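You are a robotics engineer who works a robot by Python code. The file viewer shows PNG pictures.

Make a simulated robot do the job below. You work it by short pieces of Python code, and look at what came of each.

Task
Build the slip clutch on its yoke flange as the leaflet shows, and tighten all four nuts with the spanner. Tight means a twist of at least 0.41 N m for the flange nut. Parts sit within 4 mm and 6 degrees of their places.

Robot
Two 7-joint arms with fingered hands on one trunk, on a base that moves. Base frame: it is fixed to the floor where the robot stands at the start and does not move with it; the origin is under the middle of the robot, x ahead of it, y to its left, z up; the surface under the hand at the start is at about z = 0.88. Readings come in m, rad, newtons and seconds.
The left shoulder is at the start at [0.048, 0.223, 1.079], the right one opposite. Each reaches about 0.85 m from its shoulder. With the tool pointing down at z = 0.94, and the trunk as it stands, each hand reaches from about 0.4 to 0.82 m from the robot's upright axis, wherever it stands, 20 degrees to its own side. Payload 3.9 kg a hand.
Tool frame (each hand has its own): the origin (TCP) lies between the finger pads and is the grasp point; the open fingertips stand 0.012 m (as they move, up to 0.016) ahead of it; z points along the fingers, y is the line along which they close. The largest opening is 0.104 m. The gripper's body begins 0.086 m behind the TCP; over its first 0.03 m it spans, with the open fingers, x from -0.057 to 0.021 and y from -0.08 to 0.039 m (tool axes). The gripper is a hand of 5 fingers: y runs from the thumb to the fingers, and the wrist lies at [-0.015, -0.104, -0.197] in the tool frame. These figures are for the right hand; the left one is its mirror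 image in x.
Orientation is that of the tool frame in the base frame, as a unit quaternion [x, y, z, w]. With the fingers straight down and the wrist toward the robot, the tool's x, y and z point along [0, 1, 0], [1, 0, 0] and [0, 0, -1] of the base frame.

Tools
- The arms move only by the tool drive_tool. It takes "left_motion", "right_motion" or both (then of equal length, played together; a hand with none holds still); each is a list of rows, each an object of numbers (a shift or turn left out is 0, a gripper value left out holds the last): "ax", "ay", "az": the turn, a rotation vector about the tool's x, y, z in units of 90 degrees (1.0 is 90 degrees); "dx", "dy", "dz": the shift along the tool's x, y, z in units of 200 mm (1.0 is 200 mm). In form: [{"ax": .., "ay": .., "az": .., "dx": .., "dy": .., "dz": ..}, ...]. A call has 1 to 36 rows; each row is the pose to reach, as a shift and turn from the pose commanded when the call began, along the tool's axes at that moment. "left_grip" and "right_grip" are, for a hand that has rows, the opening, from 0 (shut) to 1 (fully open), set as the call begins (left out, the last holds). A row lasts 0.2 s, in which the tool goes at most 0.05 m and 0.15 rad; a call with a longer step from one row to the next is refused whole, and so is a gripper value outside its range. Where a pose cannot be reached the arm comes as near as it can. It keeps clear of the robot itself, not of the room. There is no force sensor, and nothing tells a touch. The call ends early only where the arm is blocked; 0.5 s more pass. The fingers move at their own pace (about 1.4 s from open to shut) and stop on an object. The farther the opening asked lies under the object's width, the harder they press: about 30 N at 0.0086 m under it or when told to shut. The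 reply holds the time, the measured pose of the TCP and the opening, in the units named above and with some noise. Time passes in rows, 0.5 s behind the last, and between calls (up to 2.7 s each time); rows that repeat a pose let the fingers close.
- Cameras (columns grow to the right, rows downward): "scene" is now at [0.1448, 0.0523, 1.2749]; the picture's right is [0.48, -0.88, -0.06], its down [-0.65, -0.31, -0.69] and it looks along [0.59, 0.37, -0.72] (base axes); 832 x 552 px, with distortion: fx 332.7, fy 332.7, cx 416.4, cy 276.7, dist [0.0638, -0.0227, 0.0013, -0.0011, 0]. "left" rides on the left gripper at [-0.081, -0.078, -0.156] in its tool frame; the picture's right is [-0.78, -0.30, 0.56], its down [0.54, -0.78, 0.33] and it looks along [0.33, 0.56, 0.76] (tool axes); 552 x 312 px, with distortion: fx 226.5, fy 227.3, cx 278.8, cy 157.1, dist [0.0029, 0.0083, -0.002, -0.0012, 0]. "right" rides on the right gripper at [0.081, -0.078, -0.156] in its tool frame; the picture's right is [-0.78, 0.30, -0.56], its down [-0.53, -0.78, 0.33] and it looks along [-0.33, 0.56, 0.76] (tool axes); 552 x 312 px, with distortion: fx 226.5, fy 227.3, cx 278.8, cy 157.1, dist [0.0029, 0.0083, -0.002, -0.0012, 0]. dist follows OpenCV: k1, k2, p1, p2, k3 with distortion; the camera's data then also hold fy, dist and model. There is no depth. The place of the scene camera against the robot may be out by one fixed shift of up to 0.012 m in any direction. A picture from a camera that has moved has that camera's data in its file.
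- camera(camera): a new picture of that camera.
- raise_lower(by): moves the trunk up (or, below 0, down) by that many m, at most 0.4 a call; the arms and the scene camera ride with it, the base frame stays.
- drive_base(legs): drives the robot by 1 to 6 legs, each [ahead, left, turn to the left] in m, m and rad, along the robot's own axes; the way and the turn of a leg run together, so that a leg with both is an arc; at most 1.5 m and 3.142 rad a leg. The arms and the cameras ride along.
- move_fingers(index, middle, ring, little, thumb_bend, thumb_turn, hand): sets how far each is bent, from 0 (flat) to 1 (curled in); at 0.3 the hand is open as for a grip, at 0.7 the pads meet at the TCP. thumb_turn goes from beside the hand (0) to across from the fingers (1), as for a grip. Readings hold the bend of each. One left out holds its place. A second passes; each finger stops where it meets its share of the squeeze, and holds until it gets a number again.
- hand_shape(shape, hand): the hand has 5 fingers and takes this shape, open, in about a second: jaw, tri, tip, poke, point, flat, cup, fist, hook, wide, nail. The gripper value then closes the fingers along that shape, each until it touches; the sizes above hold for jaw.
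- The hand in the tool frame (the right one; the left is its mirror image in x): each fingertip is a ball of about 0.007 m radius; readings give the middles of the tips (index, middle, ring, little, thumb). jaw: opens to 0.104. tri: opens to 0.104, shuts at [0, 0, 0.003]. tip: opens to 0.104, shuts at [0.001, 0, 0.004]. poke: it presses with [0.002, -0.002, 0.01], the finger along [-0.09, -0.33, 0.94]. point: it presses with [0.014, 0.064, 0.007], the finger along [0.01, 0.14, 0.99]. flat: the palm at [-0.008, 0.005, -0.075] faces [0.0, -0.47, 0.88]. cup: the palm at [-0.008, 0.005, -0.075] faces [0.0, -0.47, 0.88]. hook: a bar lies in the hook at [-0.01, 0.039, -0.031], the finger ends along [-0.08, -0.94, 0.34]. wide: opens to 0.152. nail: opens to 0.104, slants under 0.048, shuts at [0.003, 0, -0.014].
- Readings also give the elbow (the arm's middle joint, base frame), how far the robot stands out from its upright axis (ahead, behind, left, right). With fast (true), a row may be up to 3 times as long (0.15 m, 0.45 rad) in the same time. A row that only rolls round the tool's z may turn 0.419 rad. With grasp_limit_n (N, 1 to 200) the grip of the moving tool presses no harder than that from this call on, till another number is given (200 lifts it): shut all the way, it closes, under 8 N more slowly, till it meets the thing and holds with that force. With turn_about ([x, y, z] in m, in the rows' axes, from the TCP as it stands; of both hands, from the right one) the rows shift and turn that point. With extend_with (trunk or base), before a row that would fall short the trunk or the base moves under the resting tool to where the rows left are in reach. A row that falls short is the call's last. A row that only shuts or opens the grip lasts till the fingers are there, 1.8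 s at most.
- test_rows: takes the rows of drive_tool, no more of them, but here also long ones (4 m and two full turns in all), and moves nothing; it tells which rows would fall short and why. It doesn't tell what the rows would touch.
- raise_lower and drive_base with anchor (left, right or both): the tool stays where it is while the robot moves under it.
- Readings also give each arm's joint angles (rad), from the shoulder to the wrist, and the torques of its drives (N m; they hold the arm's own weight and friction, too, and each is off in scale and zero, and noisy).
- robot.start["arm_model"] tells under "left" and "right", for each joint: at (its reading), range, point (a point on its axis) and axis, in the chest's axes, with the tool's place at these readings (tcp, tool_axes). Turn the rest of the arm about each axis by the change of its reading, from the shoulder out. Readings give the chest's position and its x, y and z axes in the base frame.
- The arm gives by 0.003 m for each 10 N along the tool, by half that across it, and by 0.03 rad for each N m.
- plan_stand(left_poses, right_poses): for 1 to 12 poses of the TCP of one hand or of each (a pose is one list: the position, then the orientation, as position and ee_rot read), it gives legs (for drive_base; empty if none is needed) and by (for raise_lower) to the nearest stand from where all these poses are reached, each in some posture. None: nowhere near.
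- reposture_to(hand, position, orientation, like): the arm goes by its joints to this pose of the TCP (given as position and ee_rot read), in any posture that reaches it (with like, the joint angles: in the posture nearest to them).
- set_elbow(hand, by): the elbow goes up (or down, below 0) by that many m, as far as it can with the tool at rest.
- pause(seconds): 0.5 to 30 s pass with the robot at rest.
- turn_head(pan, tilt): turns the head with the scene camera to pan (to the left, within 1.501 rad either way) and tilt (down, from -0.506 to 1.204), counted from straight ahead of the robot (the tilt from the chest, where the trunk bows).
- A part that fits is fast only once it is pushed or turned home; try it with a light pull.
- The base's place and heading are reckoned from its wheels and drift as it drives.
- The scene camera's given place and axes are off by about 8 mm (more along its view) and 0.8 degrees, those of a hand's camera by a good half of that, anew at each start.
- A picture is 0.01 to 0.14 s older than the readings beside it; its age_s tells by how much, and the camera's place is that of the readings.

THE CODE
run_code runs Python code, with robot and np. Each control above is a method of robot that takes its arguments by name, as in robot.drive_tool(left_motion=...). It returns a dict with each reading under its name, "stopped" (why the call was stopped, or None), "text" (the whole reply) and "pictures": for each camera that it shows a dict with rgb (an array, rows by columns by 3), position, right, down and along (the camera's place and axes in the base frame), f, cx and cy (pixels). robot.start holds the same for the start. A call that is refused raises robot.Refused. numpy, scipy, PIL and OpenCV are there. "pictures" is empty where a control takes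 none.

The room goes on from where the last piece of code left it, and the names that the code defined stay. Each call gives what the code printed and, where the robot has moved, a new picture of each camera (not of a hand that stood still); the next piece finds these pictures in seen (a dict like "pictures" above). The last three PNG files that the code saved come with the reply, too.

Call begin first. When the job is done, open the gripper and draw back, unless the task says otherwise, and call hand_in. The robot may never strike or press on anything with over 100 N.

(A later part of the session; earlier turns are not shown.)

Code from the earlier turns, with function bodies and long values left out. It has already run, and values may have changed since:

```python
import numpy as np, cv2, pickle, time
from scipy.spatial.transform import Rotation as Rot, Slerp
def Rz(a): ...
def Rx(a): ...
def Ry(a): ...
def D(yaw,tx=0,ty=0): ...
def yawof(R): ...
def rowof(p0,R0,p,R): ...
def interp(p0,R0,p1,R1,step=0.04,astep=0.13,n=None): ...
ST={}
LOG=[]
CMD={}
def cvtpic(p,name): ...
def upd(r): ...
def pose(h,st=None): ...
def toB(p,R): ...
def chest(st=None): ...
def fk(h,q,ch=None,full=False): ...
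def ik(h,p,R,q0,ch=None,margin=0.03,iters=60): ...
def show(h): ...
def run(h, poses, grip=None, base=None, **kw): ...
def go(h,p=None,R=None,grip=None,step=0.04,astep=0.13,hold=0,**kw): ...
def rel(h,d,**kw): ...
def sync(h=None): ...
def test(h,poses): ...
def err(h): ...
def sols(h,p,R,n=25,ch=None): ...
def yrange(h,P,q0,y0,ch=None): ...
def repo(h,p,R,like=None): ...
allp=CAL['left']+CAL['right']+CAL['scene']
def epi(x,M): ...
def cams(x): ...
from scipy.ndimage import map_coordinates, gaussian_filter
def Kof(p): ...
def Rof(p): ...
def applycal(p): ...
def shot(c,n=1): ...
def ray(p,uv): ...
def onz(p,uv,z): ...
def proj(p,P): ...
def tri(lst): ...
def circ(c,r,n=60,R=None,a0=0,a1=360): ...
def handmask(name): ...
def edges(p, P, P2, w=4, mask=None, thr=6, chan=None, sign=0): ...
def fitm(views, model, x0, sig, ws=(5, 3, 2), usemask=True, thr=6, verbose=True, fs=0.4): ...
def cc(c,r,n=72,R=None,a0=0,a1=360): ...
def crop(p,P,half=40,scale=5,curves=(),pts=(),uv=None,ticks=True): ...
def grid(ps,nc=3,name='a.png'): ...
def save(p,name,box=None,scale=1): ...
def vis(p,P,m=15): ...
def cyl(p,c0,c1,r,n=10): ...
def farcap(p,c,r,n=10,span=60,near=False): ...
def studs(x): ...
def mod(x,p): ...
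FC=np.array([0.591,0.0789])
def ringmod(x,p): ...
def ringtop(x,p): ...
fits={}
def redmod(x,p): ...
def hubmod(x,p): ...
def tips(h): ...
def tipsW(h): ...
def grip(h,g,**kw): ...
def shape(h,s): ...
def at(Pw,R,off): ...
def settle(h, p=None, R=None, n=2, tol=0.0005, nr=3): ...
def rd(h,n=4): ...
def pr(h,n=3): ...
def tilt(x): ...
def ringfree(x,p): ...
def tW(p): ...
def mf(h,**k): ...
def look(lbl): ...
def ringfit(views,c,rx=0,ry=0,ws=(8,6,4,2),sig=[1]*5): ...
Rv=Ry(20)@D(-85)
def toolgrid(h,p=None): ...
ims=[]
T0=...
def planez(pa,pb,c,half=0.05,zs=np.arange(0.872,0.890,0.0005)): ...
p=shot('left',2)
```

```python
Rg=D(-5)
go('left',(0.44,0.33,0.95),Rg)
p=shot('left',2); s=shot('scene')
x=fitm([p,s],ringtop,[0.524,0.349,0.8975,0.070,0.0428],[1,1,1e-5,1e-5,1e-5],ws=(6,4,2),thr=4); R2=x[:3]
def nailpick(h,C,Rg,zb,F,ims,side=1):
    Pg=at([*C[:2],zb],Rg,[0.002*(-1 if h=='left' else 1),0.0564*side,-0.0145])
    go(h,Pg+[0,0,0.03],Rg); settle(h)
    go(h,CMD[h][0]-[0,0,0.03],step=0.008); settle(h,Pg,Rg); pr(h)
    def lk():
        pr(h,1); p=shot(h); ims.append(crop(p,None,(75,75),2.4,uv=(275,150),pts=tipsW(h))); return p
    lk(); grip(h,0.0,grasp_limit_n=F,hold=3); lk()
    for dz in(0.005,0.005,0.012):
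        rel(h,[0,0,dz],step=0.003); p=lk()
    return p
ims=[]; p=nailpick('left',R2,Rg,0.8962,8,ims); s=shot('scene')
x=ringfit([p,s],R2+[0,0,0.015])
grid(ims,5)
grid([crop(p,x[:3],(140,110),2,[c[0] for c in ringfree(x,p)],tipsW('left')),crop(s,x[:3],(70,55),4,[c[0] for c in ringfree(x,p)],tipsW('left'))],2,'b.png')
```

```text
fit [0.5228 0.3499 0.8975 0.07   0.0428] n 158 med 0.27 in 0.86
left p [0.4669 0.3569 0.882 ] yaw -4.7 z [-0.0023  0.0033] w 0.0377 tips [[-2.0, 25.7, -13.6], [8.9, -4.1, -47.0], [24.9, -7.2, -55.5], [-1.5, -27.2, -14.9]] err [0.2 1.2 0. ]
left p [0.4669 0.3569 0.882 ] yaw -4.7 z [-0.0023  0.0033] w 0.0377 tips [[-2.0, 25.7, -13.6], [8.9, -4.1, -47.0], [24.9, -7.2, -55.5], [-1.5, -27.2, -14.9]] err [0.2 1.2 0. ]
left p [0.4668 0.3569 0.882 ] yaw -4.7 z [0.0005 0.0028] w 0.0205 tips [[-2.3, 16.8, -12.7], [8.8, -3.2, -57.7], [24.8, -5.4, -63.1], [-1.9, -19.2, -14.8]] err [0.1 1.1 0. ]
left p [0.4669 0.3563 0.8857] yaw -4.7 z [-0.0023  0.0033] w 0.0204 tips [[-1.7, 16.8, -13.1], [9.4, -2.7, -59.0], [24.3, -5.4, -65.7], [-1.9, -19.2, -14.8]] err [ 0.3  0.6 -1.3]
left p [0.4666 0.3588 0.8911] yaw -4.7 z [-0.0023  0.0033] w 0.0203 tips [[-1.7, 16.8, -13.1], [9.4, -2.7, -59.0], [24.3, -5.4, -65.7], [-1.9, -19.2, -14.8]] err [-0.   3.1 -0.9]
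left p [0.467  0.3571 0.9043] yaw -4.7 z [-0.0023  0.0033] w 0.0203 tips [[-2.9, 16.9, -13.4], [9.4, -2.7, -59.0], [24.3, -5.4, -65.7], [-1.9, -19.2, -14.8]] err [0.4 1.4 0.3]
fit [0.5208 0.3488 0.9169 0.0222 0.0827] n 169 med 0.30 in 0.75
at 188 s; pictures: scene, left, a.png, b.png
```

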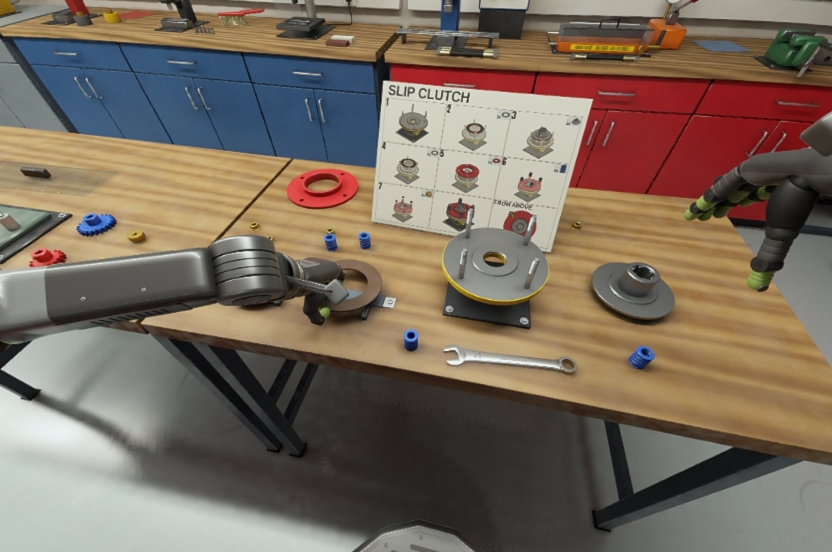

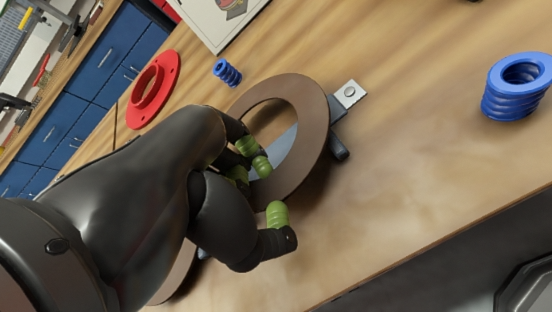

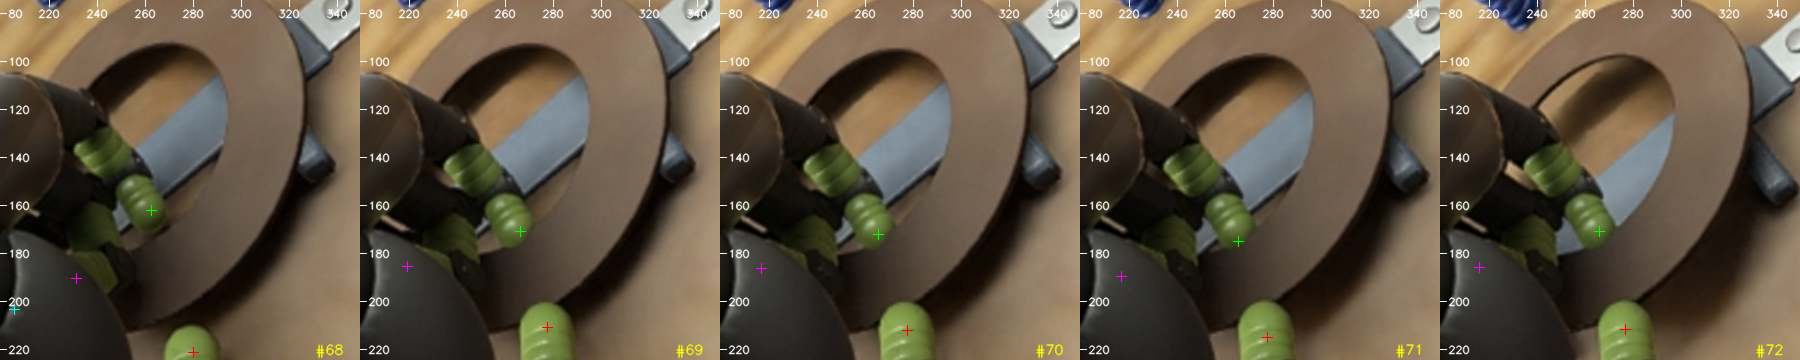

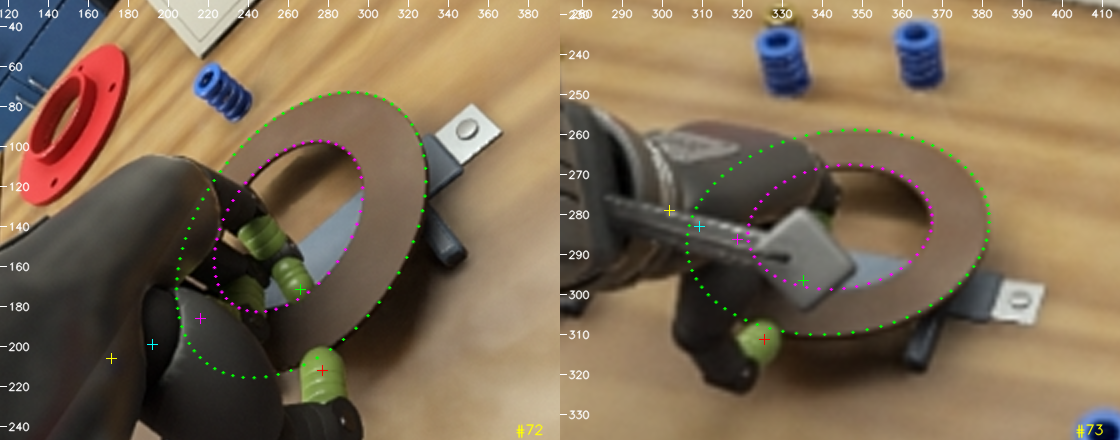

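```python
def smooth(h,p=None,R=None,step=0.02,astep=0.08,**kw):
    p0,R0=CMD[h]; p=p0 if p is None else np.array(p,float); R=R0 if R is None else R
    rv=Rot.from_matrix(R0.T@R).as_rotvec()
    n=int(max(2,np.ceil(1.5*np.linalg.norm(p-p0)/step),np.ceil(1.5*np.linalg.norm(rv)/astep)))
    t=np.arange(1,n+1)/n; t=t*t*(3-2*t)
    return run(h,[(p0+(p-p0)*a,R0@Rot.from_rotvec(rv*a).as_matrix()) for a in t],**kw)
def intool(h,c,Rr,p=None):
    P,R=(p['tp'],p['tR']) if p else pose(h); return R.T@(np.array(c)-P),R.T@Rr[:,2]
def ringnow(h,views,ct,nt,ws=(5,3,2)):
    P,R=views[0]['tp'],views[0]['tR']; n=R@nt; c=P+R@ct
    x=ringfit(views,c,-n[1],n[0],ws=ws); return x,*intool(h,x[:3],tilt(x[3:5]),views[0])
ct,nt=intool('left',x[:3],tilt(x[3:5]),p); print(ct,nt)
smooth('left',CMD['left'][0]+[0,0,0.05]); p=shot('left',2); x,ct,nt=ringnow('left',[p,shot('scene')],ct,nt); print(ct,nt); pr('left',1)
assert abs(nt[1])<0.25
smooth('left',(0.47,0.33,1.06)); 
go('right',(0.50,-0.13,1.12),D(15))
smooth('left',(FC[0]-0.0564,FC[1]+0.003,1.055),D(-5))
upd(robot.turn_head(pan=0.0,tilt=0.8))
p=shot('left',2); s=shot('scene',2); q=shot('right',2); x,ct,nt=ringnow('left',[p,s,q],ct,nt); print(ct,nt); pr('left',1)
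def flc(): return [circ([*FC,0.9686],0.0212,30),circ([*FC,0.9657],0.0935)]
grid([crop(v,[*FC,1.02],hf,sc,[c[0] for c in ringfree(x,v)]+flc()) for v,hf,sc in((p,(120,100),2.5),(s,(100,83),3),(q,(120,100),2.5))])
```

```text
[-0.0038  0.0542 -0.0128] [-0.0123  0.0816 -0.9966]
fit [0.5196 0.3448 0.9675 0.0309 0.0665] n 165 med 0.32 in 0.67
[-0.0065  0.0514 -0.0151] [-0.0222  0.0662 -0.9976]
left p [0.4689 0.3556 0.9526] yaw -4.7 z [-0.0023  0.0033] w 0.0204 tips [[-2.9, 16.9, -13.4], [9.4, -2.7, -59.0], [24.8, -4.1, -65.8], [-1.9, -19.2, -14.8]] err [ 2.2 -0.1 -1.4]
fit [0.5895 0.0726 1.0658 0.0314 0.0772] n 236 med 0.48 in 0.64
[-0.0056  0.0541 -0.0133] [-0.0181  0.0815 -0.9965]
left p [0.536  0.0828 1.0524] yaw -4.7 z [0.0027 0.0067] w 0.0199 tips [[-3.1, 17.2, -14.4], [9.4, -2.7, -59.0], [24.8, -4.1, -65.8], [-2.9, -19.1, -13.6]] err [ 1.4  0.9 -2.6]
at 199 s; pictures: scene, right, left, a.png
```

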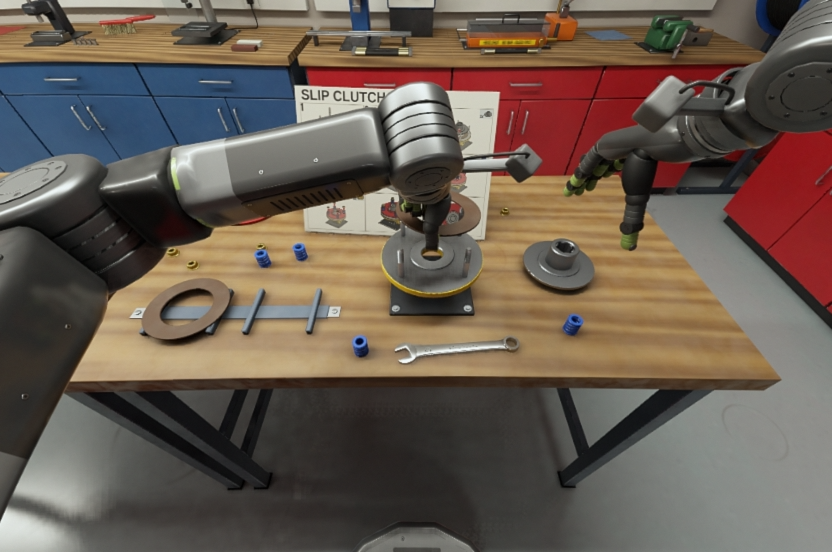

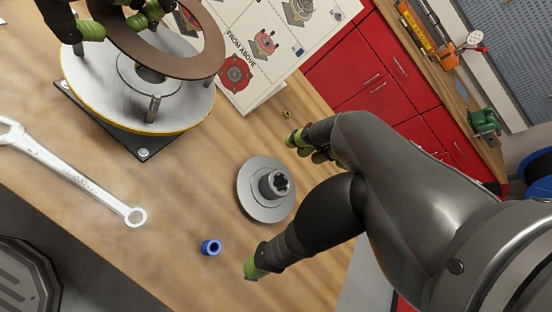

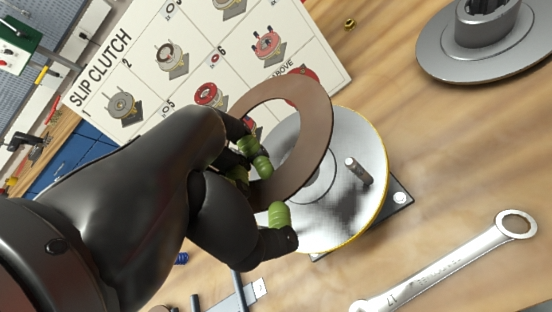

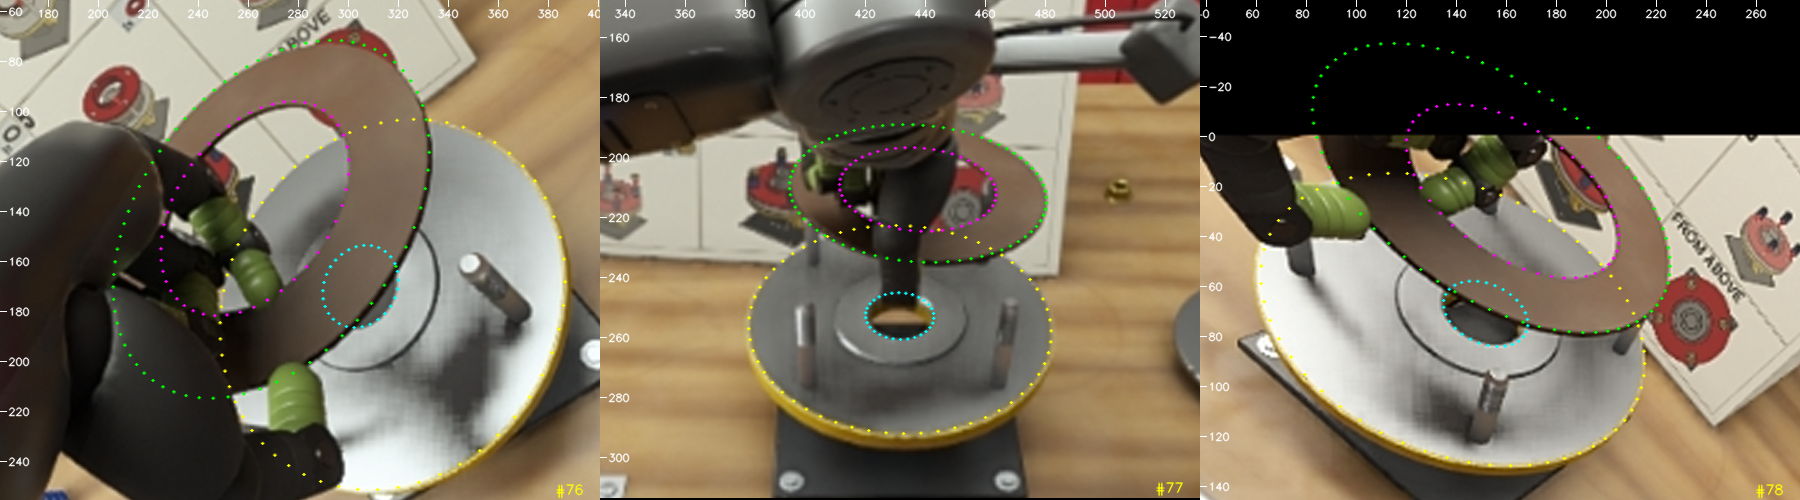

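```python
def flangefit(v,extra=True):
    # flange outline in one view -> offset of that view
    return fitm([v],lambda x,p:[cc([x[0],x[1],0.9657],0.0935)+(lambda im:im[...,2]-im[...,0],0)],FC,[1,1],ws=(3,2),verbose=False)-FC
Rp=D(20)
smooth('left',at([*FC,1.062],Rp,ct),Rp); settle('left',at([*FC,1.062],Rp,ct),Rp)
go('right',(0.52,-0.10,1.12),D(15,-10))
p=shot('left',2); s=shot('scene',2); q=shot('right',2); x,ct,nt=ringnow('left',[p,s,q],ct,nt); print(ct,nt,[flangefit(v)*1000 for v in(p,s,q)])
for z in(1.04,1.02,1.0):
    smooth('left',CMD['left'][0]+np.array([*FC,z])-x[:3],step=0.008)
    p=shot('left',2); s=shot('scene',2); q=shot('right',2); x,ct,nt=ringnow('left',[p,s,q],ct,nt); print(ct,nt,[flangefit(v)*1000 for v in(p,s,q)]); pr('left',1)
    if np.linalg.norm(x[:2]-FC)>0.003: break
grid([crop(v,[*FC,1.0],hf,sc,[c[0] for c in ringfree(x,v)]+flc()) for v,hf,sc in((p,(120,100),2.5),(s,(100,83),3),(q,(120,100),2.5))])
```

```text
fit [0.5916 0.0754 1.0627 0.0209 0.0201] n 180 med 0.86 in 0.39
[-0.0081  0.053  -0.0139] [-0.0284  0.0125 -0.9995] [array([-1.2597, -0.0757]), array([ 0.153 , -0.2298]), array([-0.6219, -1.3712])]
fit [0.5975 0.0821 1.0322 0.1105 0.0078] n 203 med 0.79 in 0.46
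[-0.0079  0.0607 -0.0057] [-0.1079 -0.0299 -0.9937] [array([-0.5269, -0.0846]), array([ 0.1049, -0.342 ]), array([-0.7933, -1.2777])]
left p [0.5378 0.0686 1.0264] yaw 20.2 z [ 0.0015 -0.0014] w 0.0189 tips [[-2.9, 16.6, -14.2], [9.4, -2.7, -59.0], [24.8, -4.1, -65.8], [-2.7, -18.6, -15.5]] err [ 0.4  0.7 -0.1]
at 205 s; pictures: scene, right, left, a.png
```

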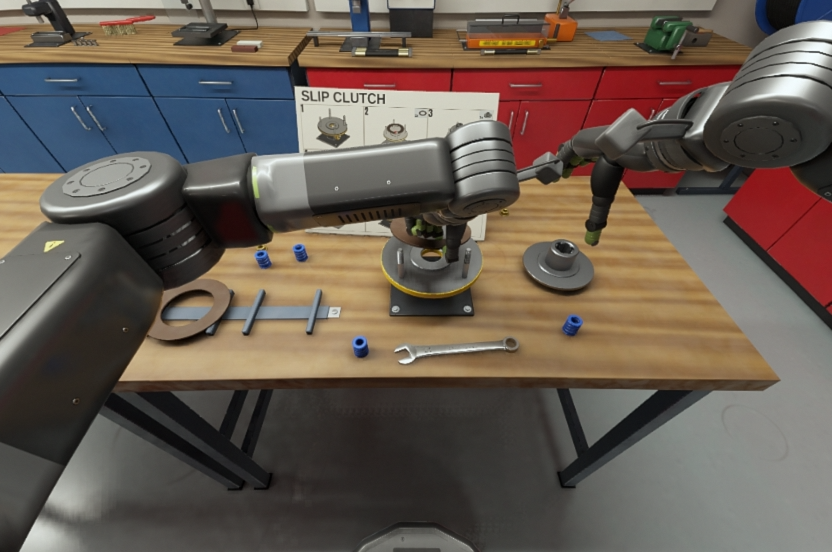

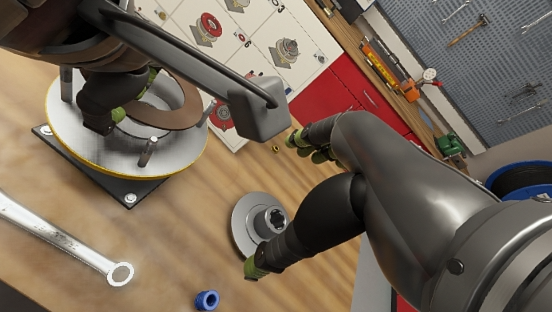

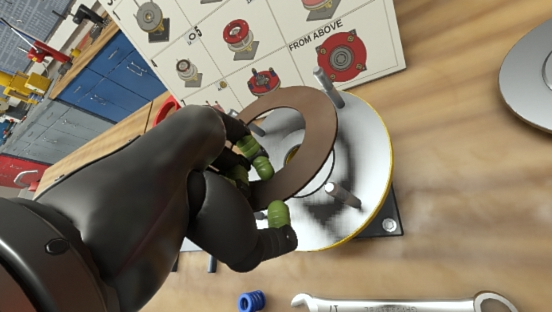

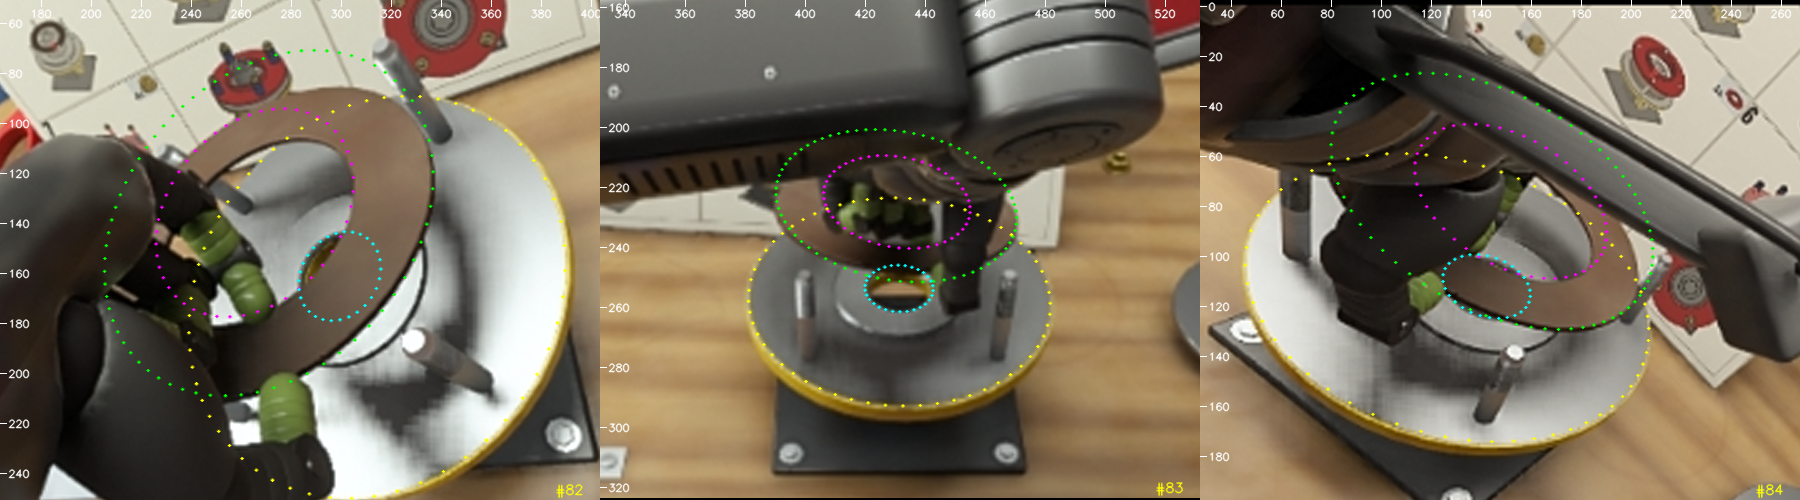

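```python
def ringscore(views,x,w=1.5):
    n=0
    for v in views:
        m=handmask(v['name']) if v['name']!='scene' else None
        for c in ringfree(x,v):
            e,nr,ok=edges(v,c[0],c[1],w,m,5); d=np.abs(((proj(v,c[0])-e)*nr).sum(1)); n+=(ok&(d<0.8)).sum()
    return n
def ringheld(h,views,side=1,ths=np.arange(-5,40,5),xs_=(-0.005,)):
    P,R=views[0]['tp'],views[0]['tR']; best=None
    for th in ths:
      for xo_ in xs_:
        t=np.radians(th); ct=np.array([xo_,-0.002+side*0.0564*np.cos(t),-0.0175+0.0564*np.sin(t)]); nt=np.array([0,side*np.sin(t),-np.cos(t)])
        n=R@nt; x=fitm(views,ringfree,[*(P+R@ct),-n[1],n[0]],[1]*5,ws=(5,3,2),thr=4,verbose=False); sc=ringscore(views,x)
        if best is None or sc>best[0]: best=(sc,x)
    x=best[1]; ct,nt=intool(h,x[:3],tilt(x[3:5]),views[0]); print('score',best[0],x,ct,nt); return x,ct,nt
x,ct,nt=ringheld('left',[LOG[79],LOG[80],LOG[81]])
x,ct,nt=ringheld('left',[p,s,q])
grid([crop(v,[*FC,1.0],hf,sc,[c[0] for c in ringfree(x,v)]) for v,hf,sc in((p,(120,100),2.5),(s,(100,83),3),(q,(120,100),2.5))])
```

```text
score 180 [0.5903 0.0781 1.0526 0.0655 0.2128] [-0.005   0.0527 -0.0039] [-0.1356  0.1765 -0.9749]
score 156 [0.5905 0.0818 1.0274 0.0264 0.2243] [-0.0057  0.054  -0.0009] [-0.1031  0.2005 -0.9743]
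at 205 s; pictures: a.png
```

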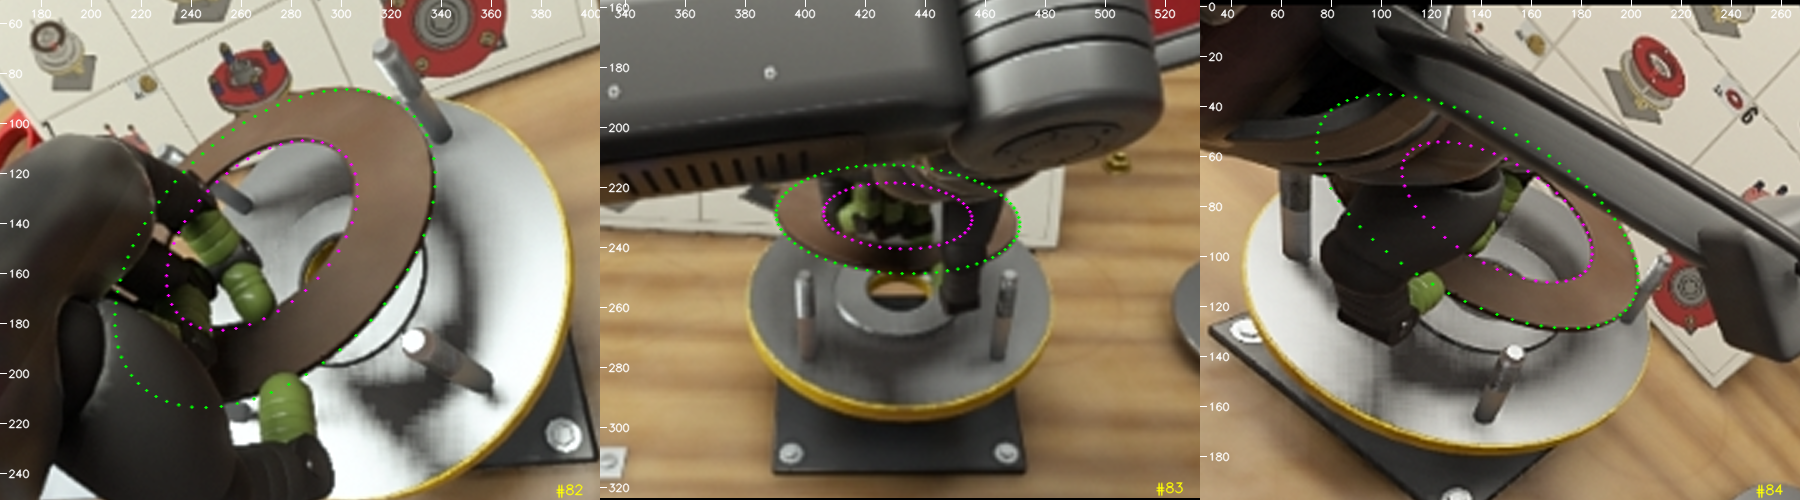

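```python
tgt=FC-0.0010*Rp[:2,1]
c0=CMD['left'][0].copy(); c0[:2]+=tgt-x[:2]; 
smooth('left',c0+[0,0,-0.035],step=0.008)
p=shot('left',1); s=shot('scene',1); q=shot('right',1); x,ct,nt=ringheld('left',[p,s,q],ths=np.arange(0,30,5)); pr('left',1)
if np.linalg.norm(x[:2]-tgt)<0.005:
    c0=CMD['left'][0].copy(); c0[:2]+=tgt-x[:2]; c0[2]+=0.9645-pose('left')[0][2]
    smooth('left',c0,step=0.006)
    p=shot('left',2); s=shot('scene',2); q=shot('right',2); x,ct,nt=ringheld('left',[p,s,q],ths=np.arange(0,15,5)); pr('left',1)
grid([crop(v,[*FC,0.98],hf,sc,[c[0] for c in ringfree(x,v)]) for v,hf,sc in((p,(120,100),2.5),(s,(100,83),3),(q,(120,100),2.5))])
```

```text
score 154 [0.5905 0.0794 0.9942 0.0275 0.2131] [-0.0056  0.0542 -0.0024] [-0.1004  0.1899 -0.9766]
left p [0.5377 0.0659 0.9917] yaw 20.2 z [ 0.0015 -0.0014] w 0.0189 tips [[-2.9, 16.6, -14.2], [9.4, -2.7, -59.0], [24.8, -4.1, -65.8], [-2.7, -18.6, -15.5]] err [0.7 1.3 0.2]
score 140 [0.59   0.0794 0.9757 0.0106 0.0797] [-0.0053  0.055  -0.0108] [-0.0412  0.0772 -0.9962]
left p [0.5367 0.0653 0.9645] yaw 20.3 z [ 0.0071 -0.0012] w 0.0192 tips [[-2.9, 16.6, -14.2], [9.4, -2.7, -59.0], [24.8, -4.1, -65.8], [-2.6, -18.2, -14.0]] err [0.1 1.5 0.2]
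at 209 s; pictures: scene, left, a.png
```

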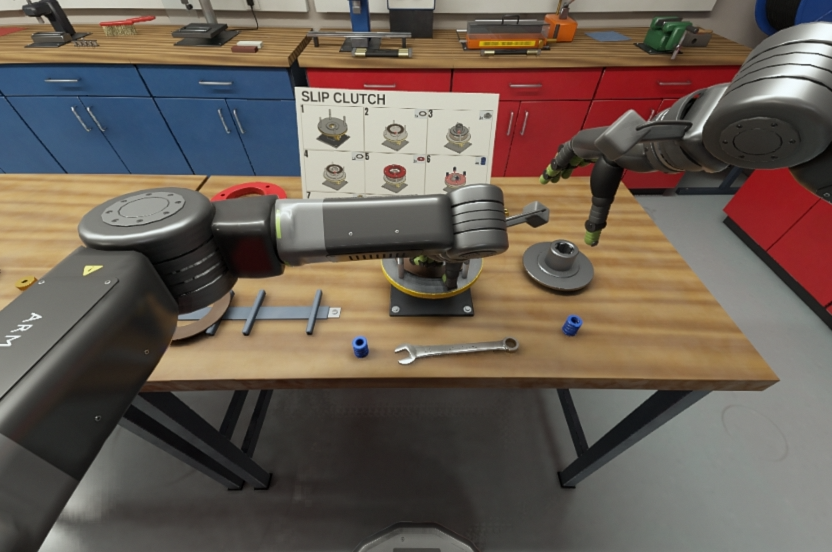

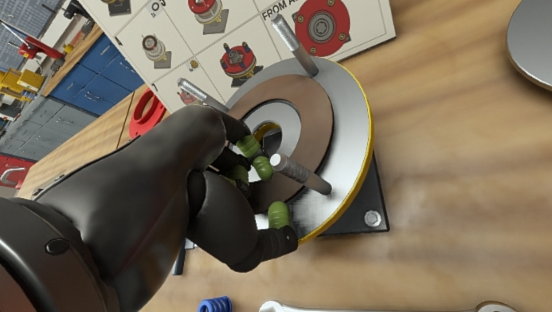

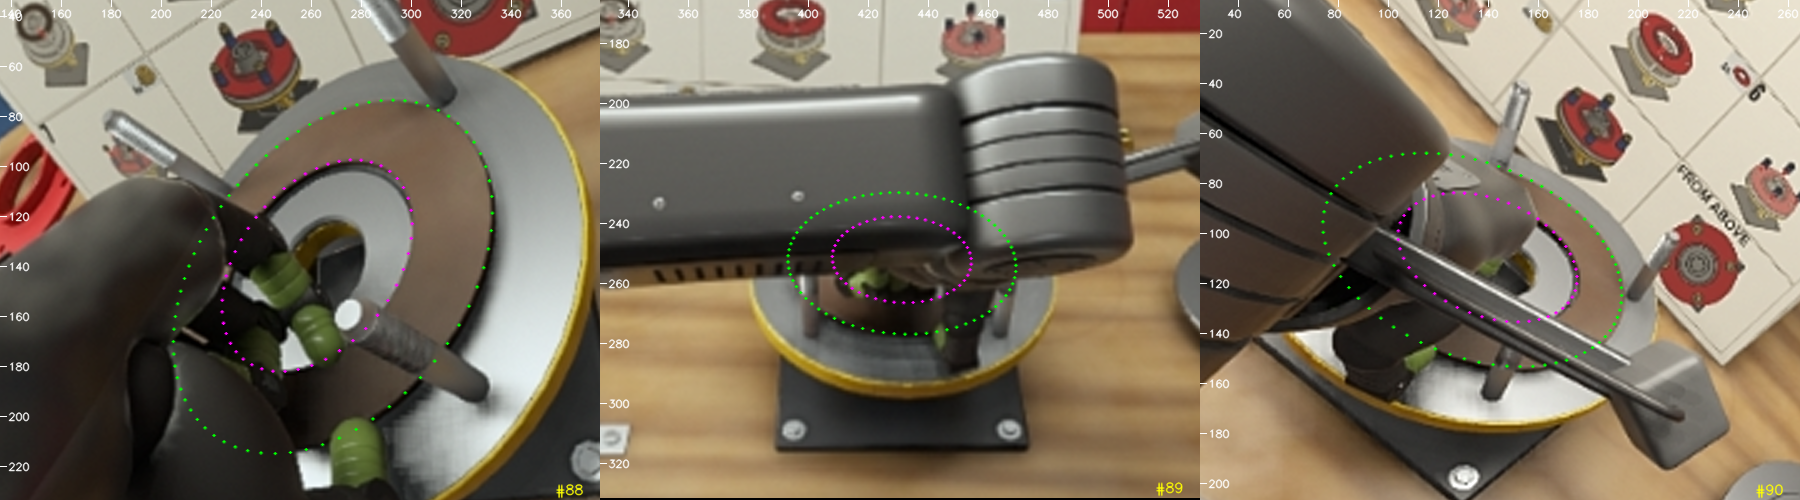

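```python
rel('left',[0.0003,0,-0.001]); grip('left',0.30,hold=2); grip('left',0.38,hold=2); pr('left',1)
rel('left',[0,0,0.09],step=0.015); go('left',(0.52,0.24,1.13),D(-15))
p=shot('left',2); s=shot('scene',2); q=shot('right',2)
x=ringfit([p,s,q],[*FC,0.969],ws=(4,3,2))
grid([crop(v,[*FC,0.97],hf,sc,[c[0] for c in ringfree(x,v)][:1]) for v,hf,sc in((p,(75,62),4),(s,(60,50),5),(q,(75,62),4))])
```

```text
left p [0.5379 0.0651 0.9626] yaw 20.2 z [0.0028 0.0001] w 0.0382 tips [[-1.2, 27.0, -14.1], [9.2, -4.0, -48.2], [25.1, -6.8, -55.1], [-1.6, -28.2, -13.6]] err [ 1.   1.4 -0.7]
fit [ 0.5922  0.0804  0.9671  0.0048 -0.0246] n 324 med 0.51 in 0.59
at 215 s; pictures: scene, left, a.png
```

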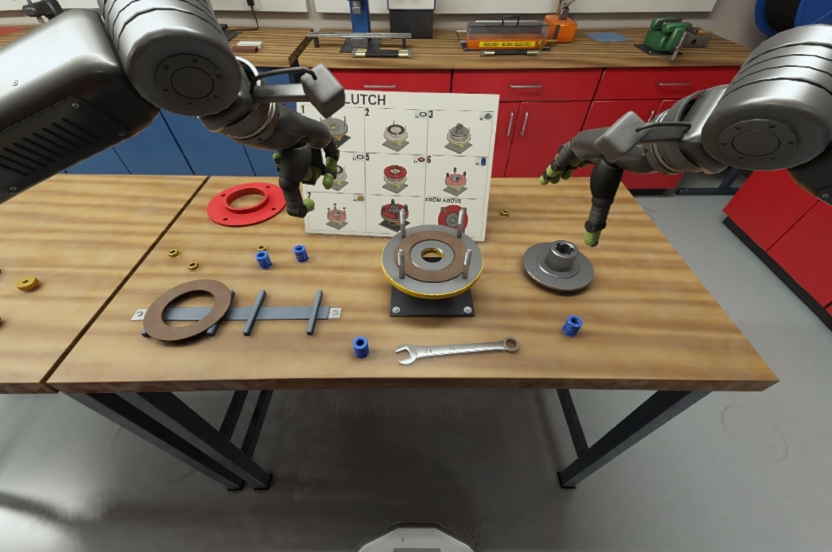

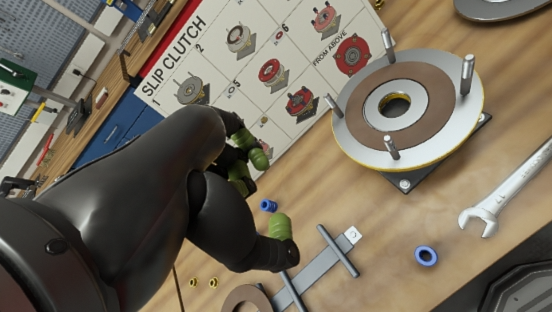

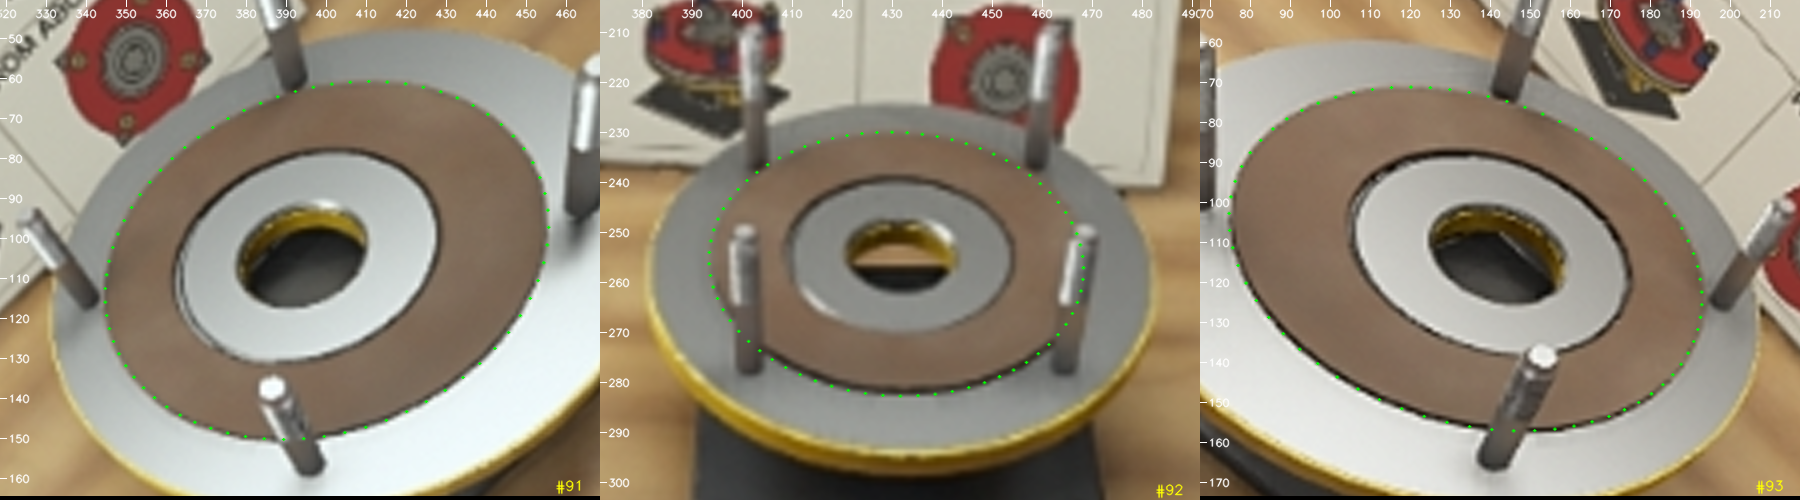

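```python
chroma=lambda im:(im[...,0]-im[...,2])/(im.sum(-1)+60)*400
def ringtopedges(x,p): return [farcap(p,x[:3],0.070,30,85)+(chroma,0),farcap(p,x[:3],0.0428,24,85,True)+(chroma,0)]
fitm([p,s,q],ringtopedges,[*FC,0.969],[1]*3,ws=(3,2),thr=3)
go('left',(0.50,0.36,1.13),D(-15))
shape('right','tri'); grip('right',0.8)
HU=fits['HU'][:3].copy()
Rg=D(20)
go('right',(HU[0]-0.02,HU[1],1.04),Rg); q0=shot('right',2)
go('right',(HU[0],HU[1],0.975),Rg); settle('right'); q=shot('right',2); s=shot('scene',2)
def hubm(x,p):
    R=tilt(x[3:5]); c=x[:3]; n=R[:,2]
    return [cc(c,0.070,72,R),cyl(p,c+n*0.006,c+n*0.038,0.0265,10),cc(c+n*0.0015,0.0415,40,R)]
x=fitm([q0,q],hubm,[*HU,0,0],[1,1,1,1e-4,1e-4],ws=(4,2)); pr('right')
grid([crop(v,x[:3]+[0,0,.02],hf,sc,[c[0] for c in hubm(x,v)]+[circ(x[:3]+[0,0,0.042],0.0265)],tW(q)) for v,hf,sc in((q0,(75,62),4),(q,(100,83),3),(s,(60,50),5))])
```

```text
fit [0.5935 0.0805 0.9671] n 159 med 0.18 in 0.89
fit [ 0.6374 -0.1877  0.9001  0.     -0.    ] n 214 med 0.37 in 0.72
right p [ 0.6361 -0.1883  0.9764] yaw 19.6 z [-0.0042 -0.0015] w 0.0828 tips [[8.6, 48.3, 4.0], [-9.3, 49.0, 3.8], [-24.7, -6.3, -55.6], [-0.3, -49.3, 3.0]] err [ 1.3 -2.1  2.6]
at 223 s; pictures: scene, right, left, a.png
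```

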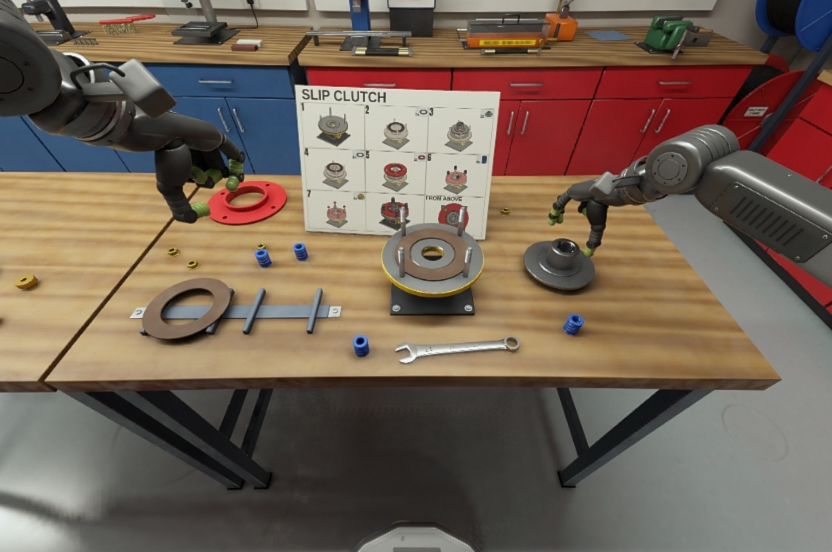

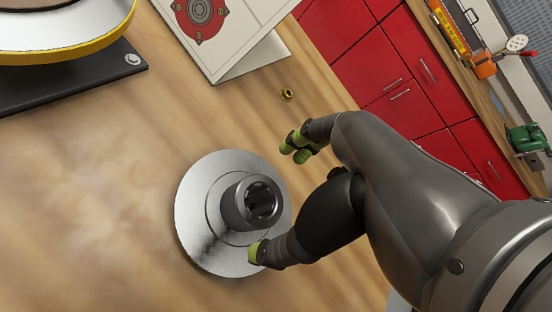

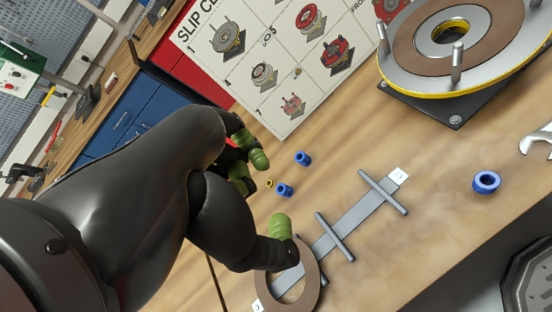

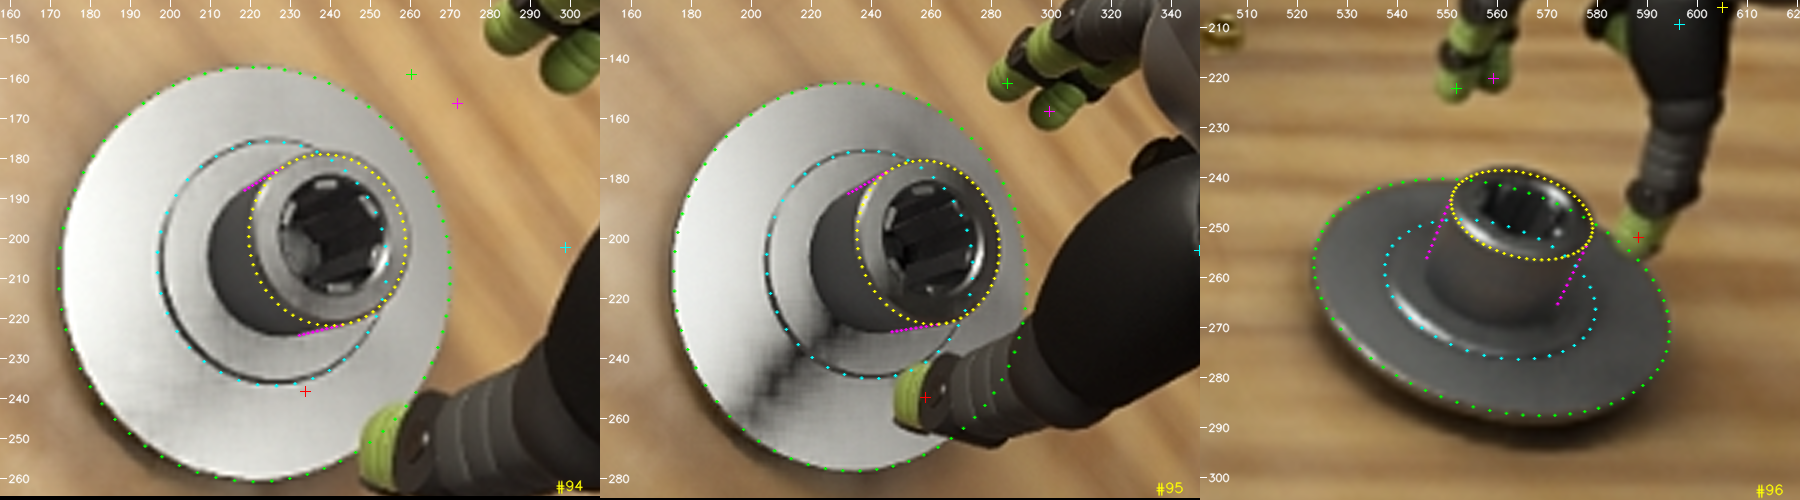

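```python
HU=x[:3].copy()
Pg=np.array([HU[0],HU[1],0.924])
go('right',CMD['right'][0]+Pg-pose('right')[0],step=0.012); settle('right',Pg,Rg); pr('right'); t0=ST['right_joint torques']
grip('right',0.0,grasp_limit_n=30,hold=4); pr('right')
q0=shot('right',2); x0=fitm([q0],hubm,[*HU,0,0],[1,1,1e-4,1e-4,1e-4],ws=(4,2))
smooth('right',CMD['right'][0]+[0,0,0.025],step=0.006); pr('right'); print(t0,ST['right_joint torques'])
q=shot('right',2); s=shot('scene',2)
x=fitm([q,s],hubm,[*(x0[:3]+[0,0,0.023]),0,0],[1,1,1,1,1],ws=(6,4,2))
grid([crop(v,y[:3]+[0,0,.02],hf,sc,[c[0] for c in hubm(y,v)]) for v,y,hf,sc in((q0,x0,(100,83),3),(q,x,(100,83),3),(s,x,(60,50),5))])
```

```text
right p [ 0.6373 -0.1862  0.9246] yaw 20.1 z [-0.0001  0.0028] w 0.0828 tips [[8.6, 48.3, 4.0], [-9.3, 49.0, 3.8], [-24.7, -6.3, -55.6], [-0.3, -49.3, 3.0]] err [-1.1 -0.8  1.1]
right p [ 0.6372 -0.1858  0.9246] yaw 20.1 z [-0.0028 -0.0001] w 0.0378 tips [[8.5, 26.3, 4.0], [-9.2, 27.3, 3.9], [-25.7, -7.3, -62.2], [1.6, -31.8, 3.0]] err [-1.2 -0.4  1.1]
fit [ 0.6375 -0.1877  0.9    -0.     -0.    ] n 61 med 0.37 in 0.75
right p [ 0.6383 -0.1865  0.9502] yaw 20.0 z [-0.0014 -0.0015] w 0.0355 tips [[9.8, 26.3, 4.6], [-9.2, 27.6, 4.9], [-24.8, -3.5, -66.7], [0.3, -32.5, 2.8]] err [-0.1 -1.1  1.7]
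[16.88, 2.77, 6.54, 1.31, -0.15, 0.73, -0.07] [24.68, 1.66, 11.81, 1.88, -0.18, 2.16, -0.02]
fit [ 0.638  -0.1887  0.9237  0.0059 -0.0141] n 179 med 0.39 in 0.69
at 231 s; pictures: scene, right, a.png
```

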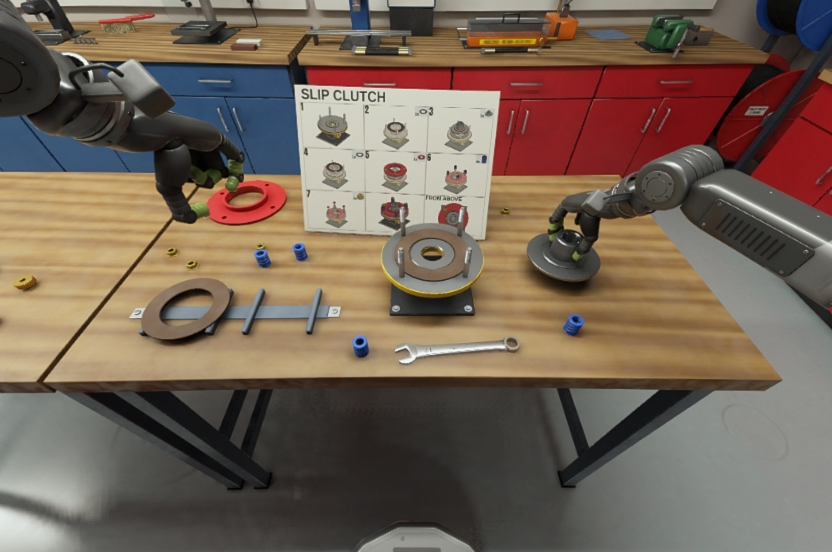

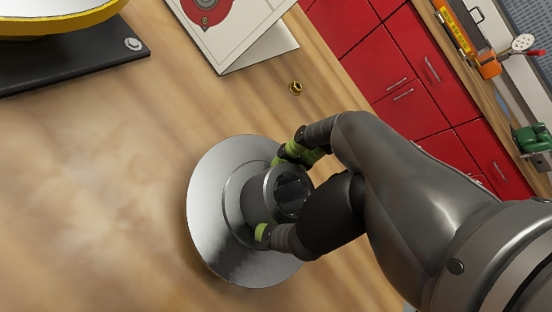

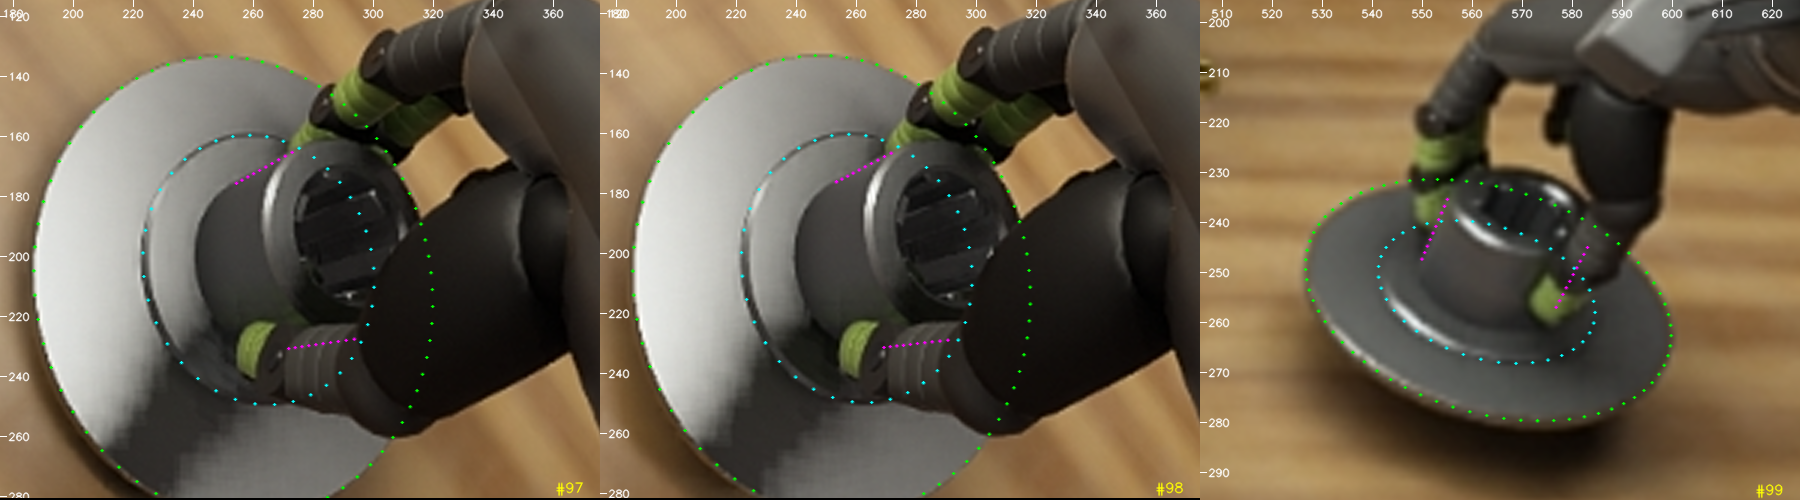

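```python
def held(h,mod,views,ct,nt,ws=(4,2),sig=[1]*5,verbose=False):
    P,R=views[0]['tp'],views[0]['tR']; n=R@nt; c=P+R@ct
    x=fitm(views,mod,[*c,-n[1],n[0]],sig,ws=ws,verbose=verbose); ct,nt=intool(h,x[:3],tilt(x[3:5]),views[0]); print('held',x,'ct',ct*1000,'nt',nt[:2]); return x,ct,nt
ct,nt=intool('right',x[:3],tilt(x[3:5]),q)
x,ct,nt=held('right',hubm,[q],ct,nt); c1=ct.copy()
robot.pause(seconds=4); q=shot('right',2); x,ct,nt=held('right',hubm,[q],ct,nt)
if ct[2]-c1[2]<0.001:
    smooth('right',(HU[0]-0.01,HU[1]+0.02,1.10),step=0.025); q=shot('right',1); x,ct,nt=held('right',hubm,[q],ct,nt)
    go('left',(0.50,0.30,1.11),D(-20))
    smooth('right',(FC[0],FC[1],1.095),step=0.025)
    q=shot('right',2); s=shot('scene',2); p=shot('left',2); x,ct,nt=held('right',hubm,[q,s,p],ct,nt); pr('right',1)
    print([flangefit(v)*1000 for v in(p,s,q)])
    grid([crop(v,[*FC,1.03],hf,sc,[c[0] for c in hubm(x,v)]+flc()) for v,hf,sc in((q,(120,100),2.5),(s,(100,83),3),(p,(120,100),2.5))])
```

```text
held [ 0.6388 -0.1883  0.9202  0.0671 -0.0112] ct [-1.7475 -0.1005 30.0407] nt [-0.0601 -0.0352]
held [ 0.6389 -0.1873  0.9204  0.0573 -0.0185] ct [-0.9165  0.3209 29.8132] nt [-0.0484 -0.0387]
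held [ 0.6268 -0.169   1.0734  0.0111 -0.0056] ct [-1.3254 -0.9016 27.23  ] nt [-0.0086 -0.009 ]
held [ 0.5927  0.0755  1.0682 -0.0077 -0.0101] ct [-1.3795 -0.6553 27.5404] nt [ 0.0089 -0.0059]
right p [0.5928 0.077  1.0957] yaw 20.0 z [ 0.0015 -0.0014] w 0.0354 tips [[8.6, 25.3, 4.2], [-8.9, 26.0, 4.0], [-24.8, -3.5, -66.7], [1.0, -33.3, 2.7]] err [ 1.8 -1.9  0.7]
[array([-1.0009,  0.7247]), array([-0.286 , -0.2435]), array([0.1763, 0.3462])]
at 242 s; pictures: scene, right, left, a.png
```

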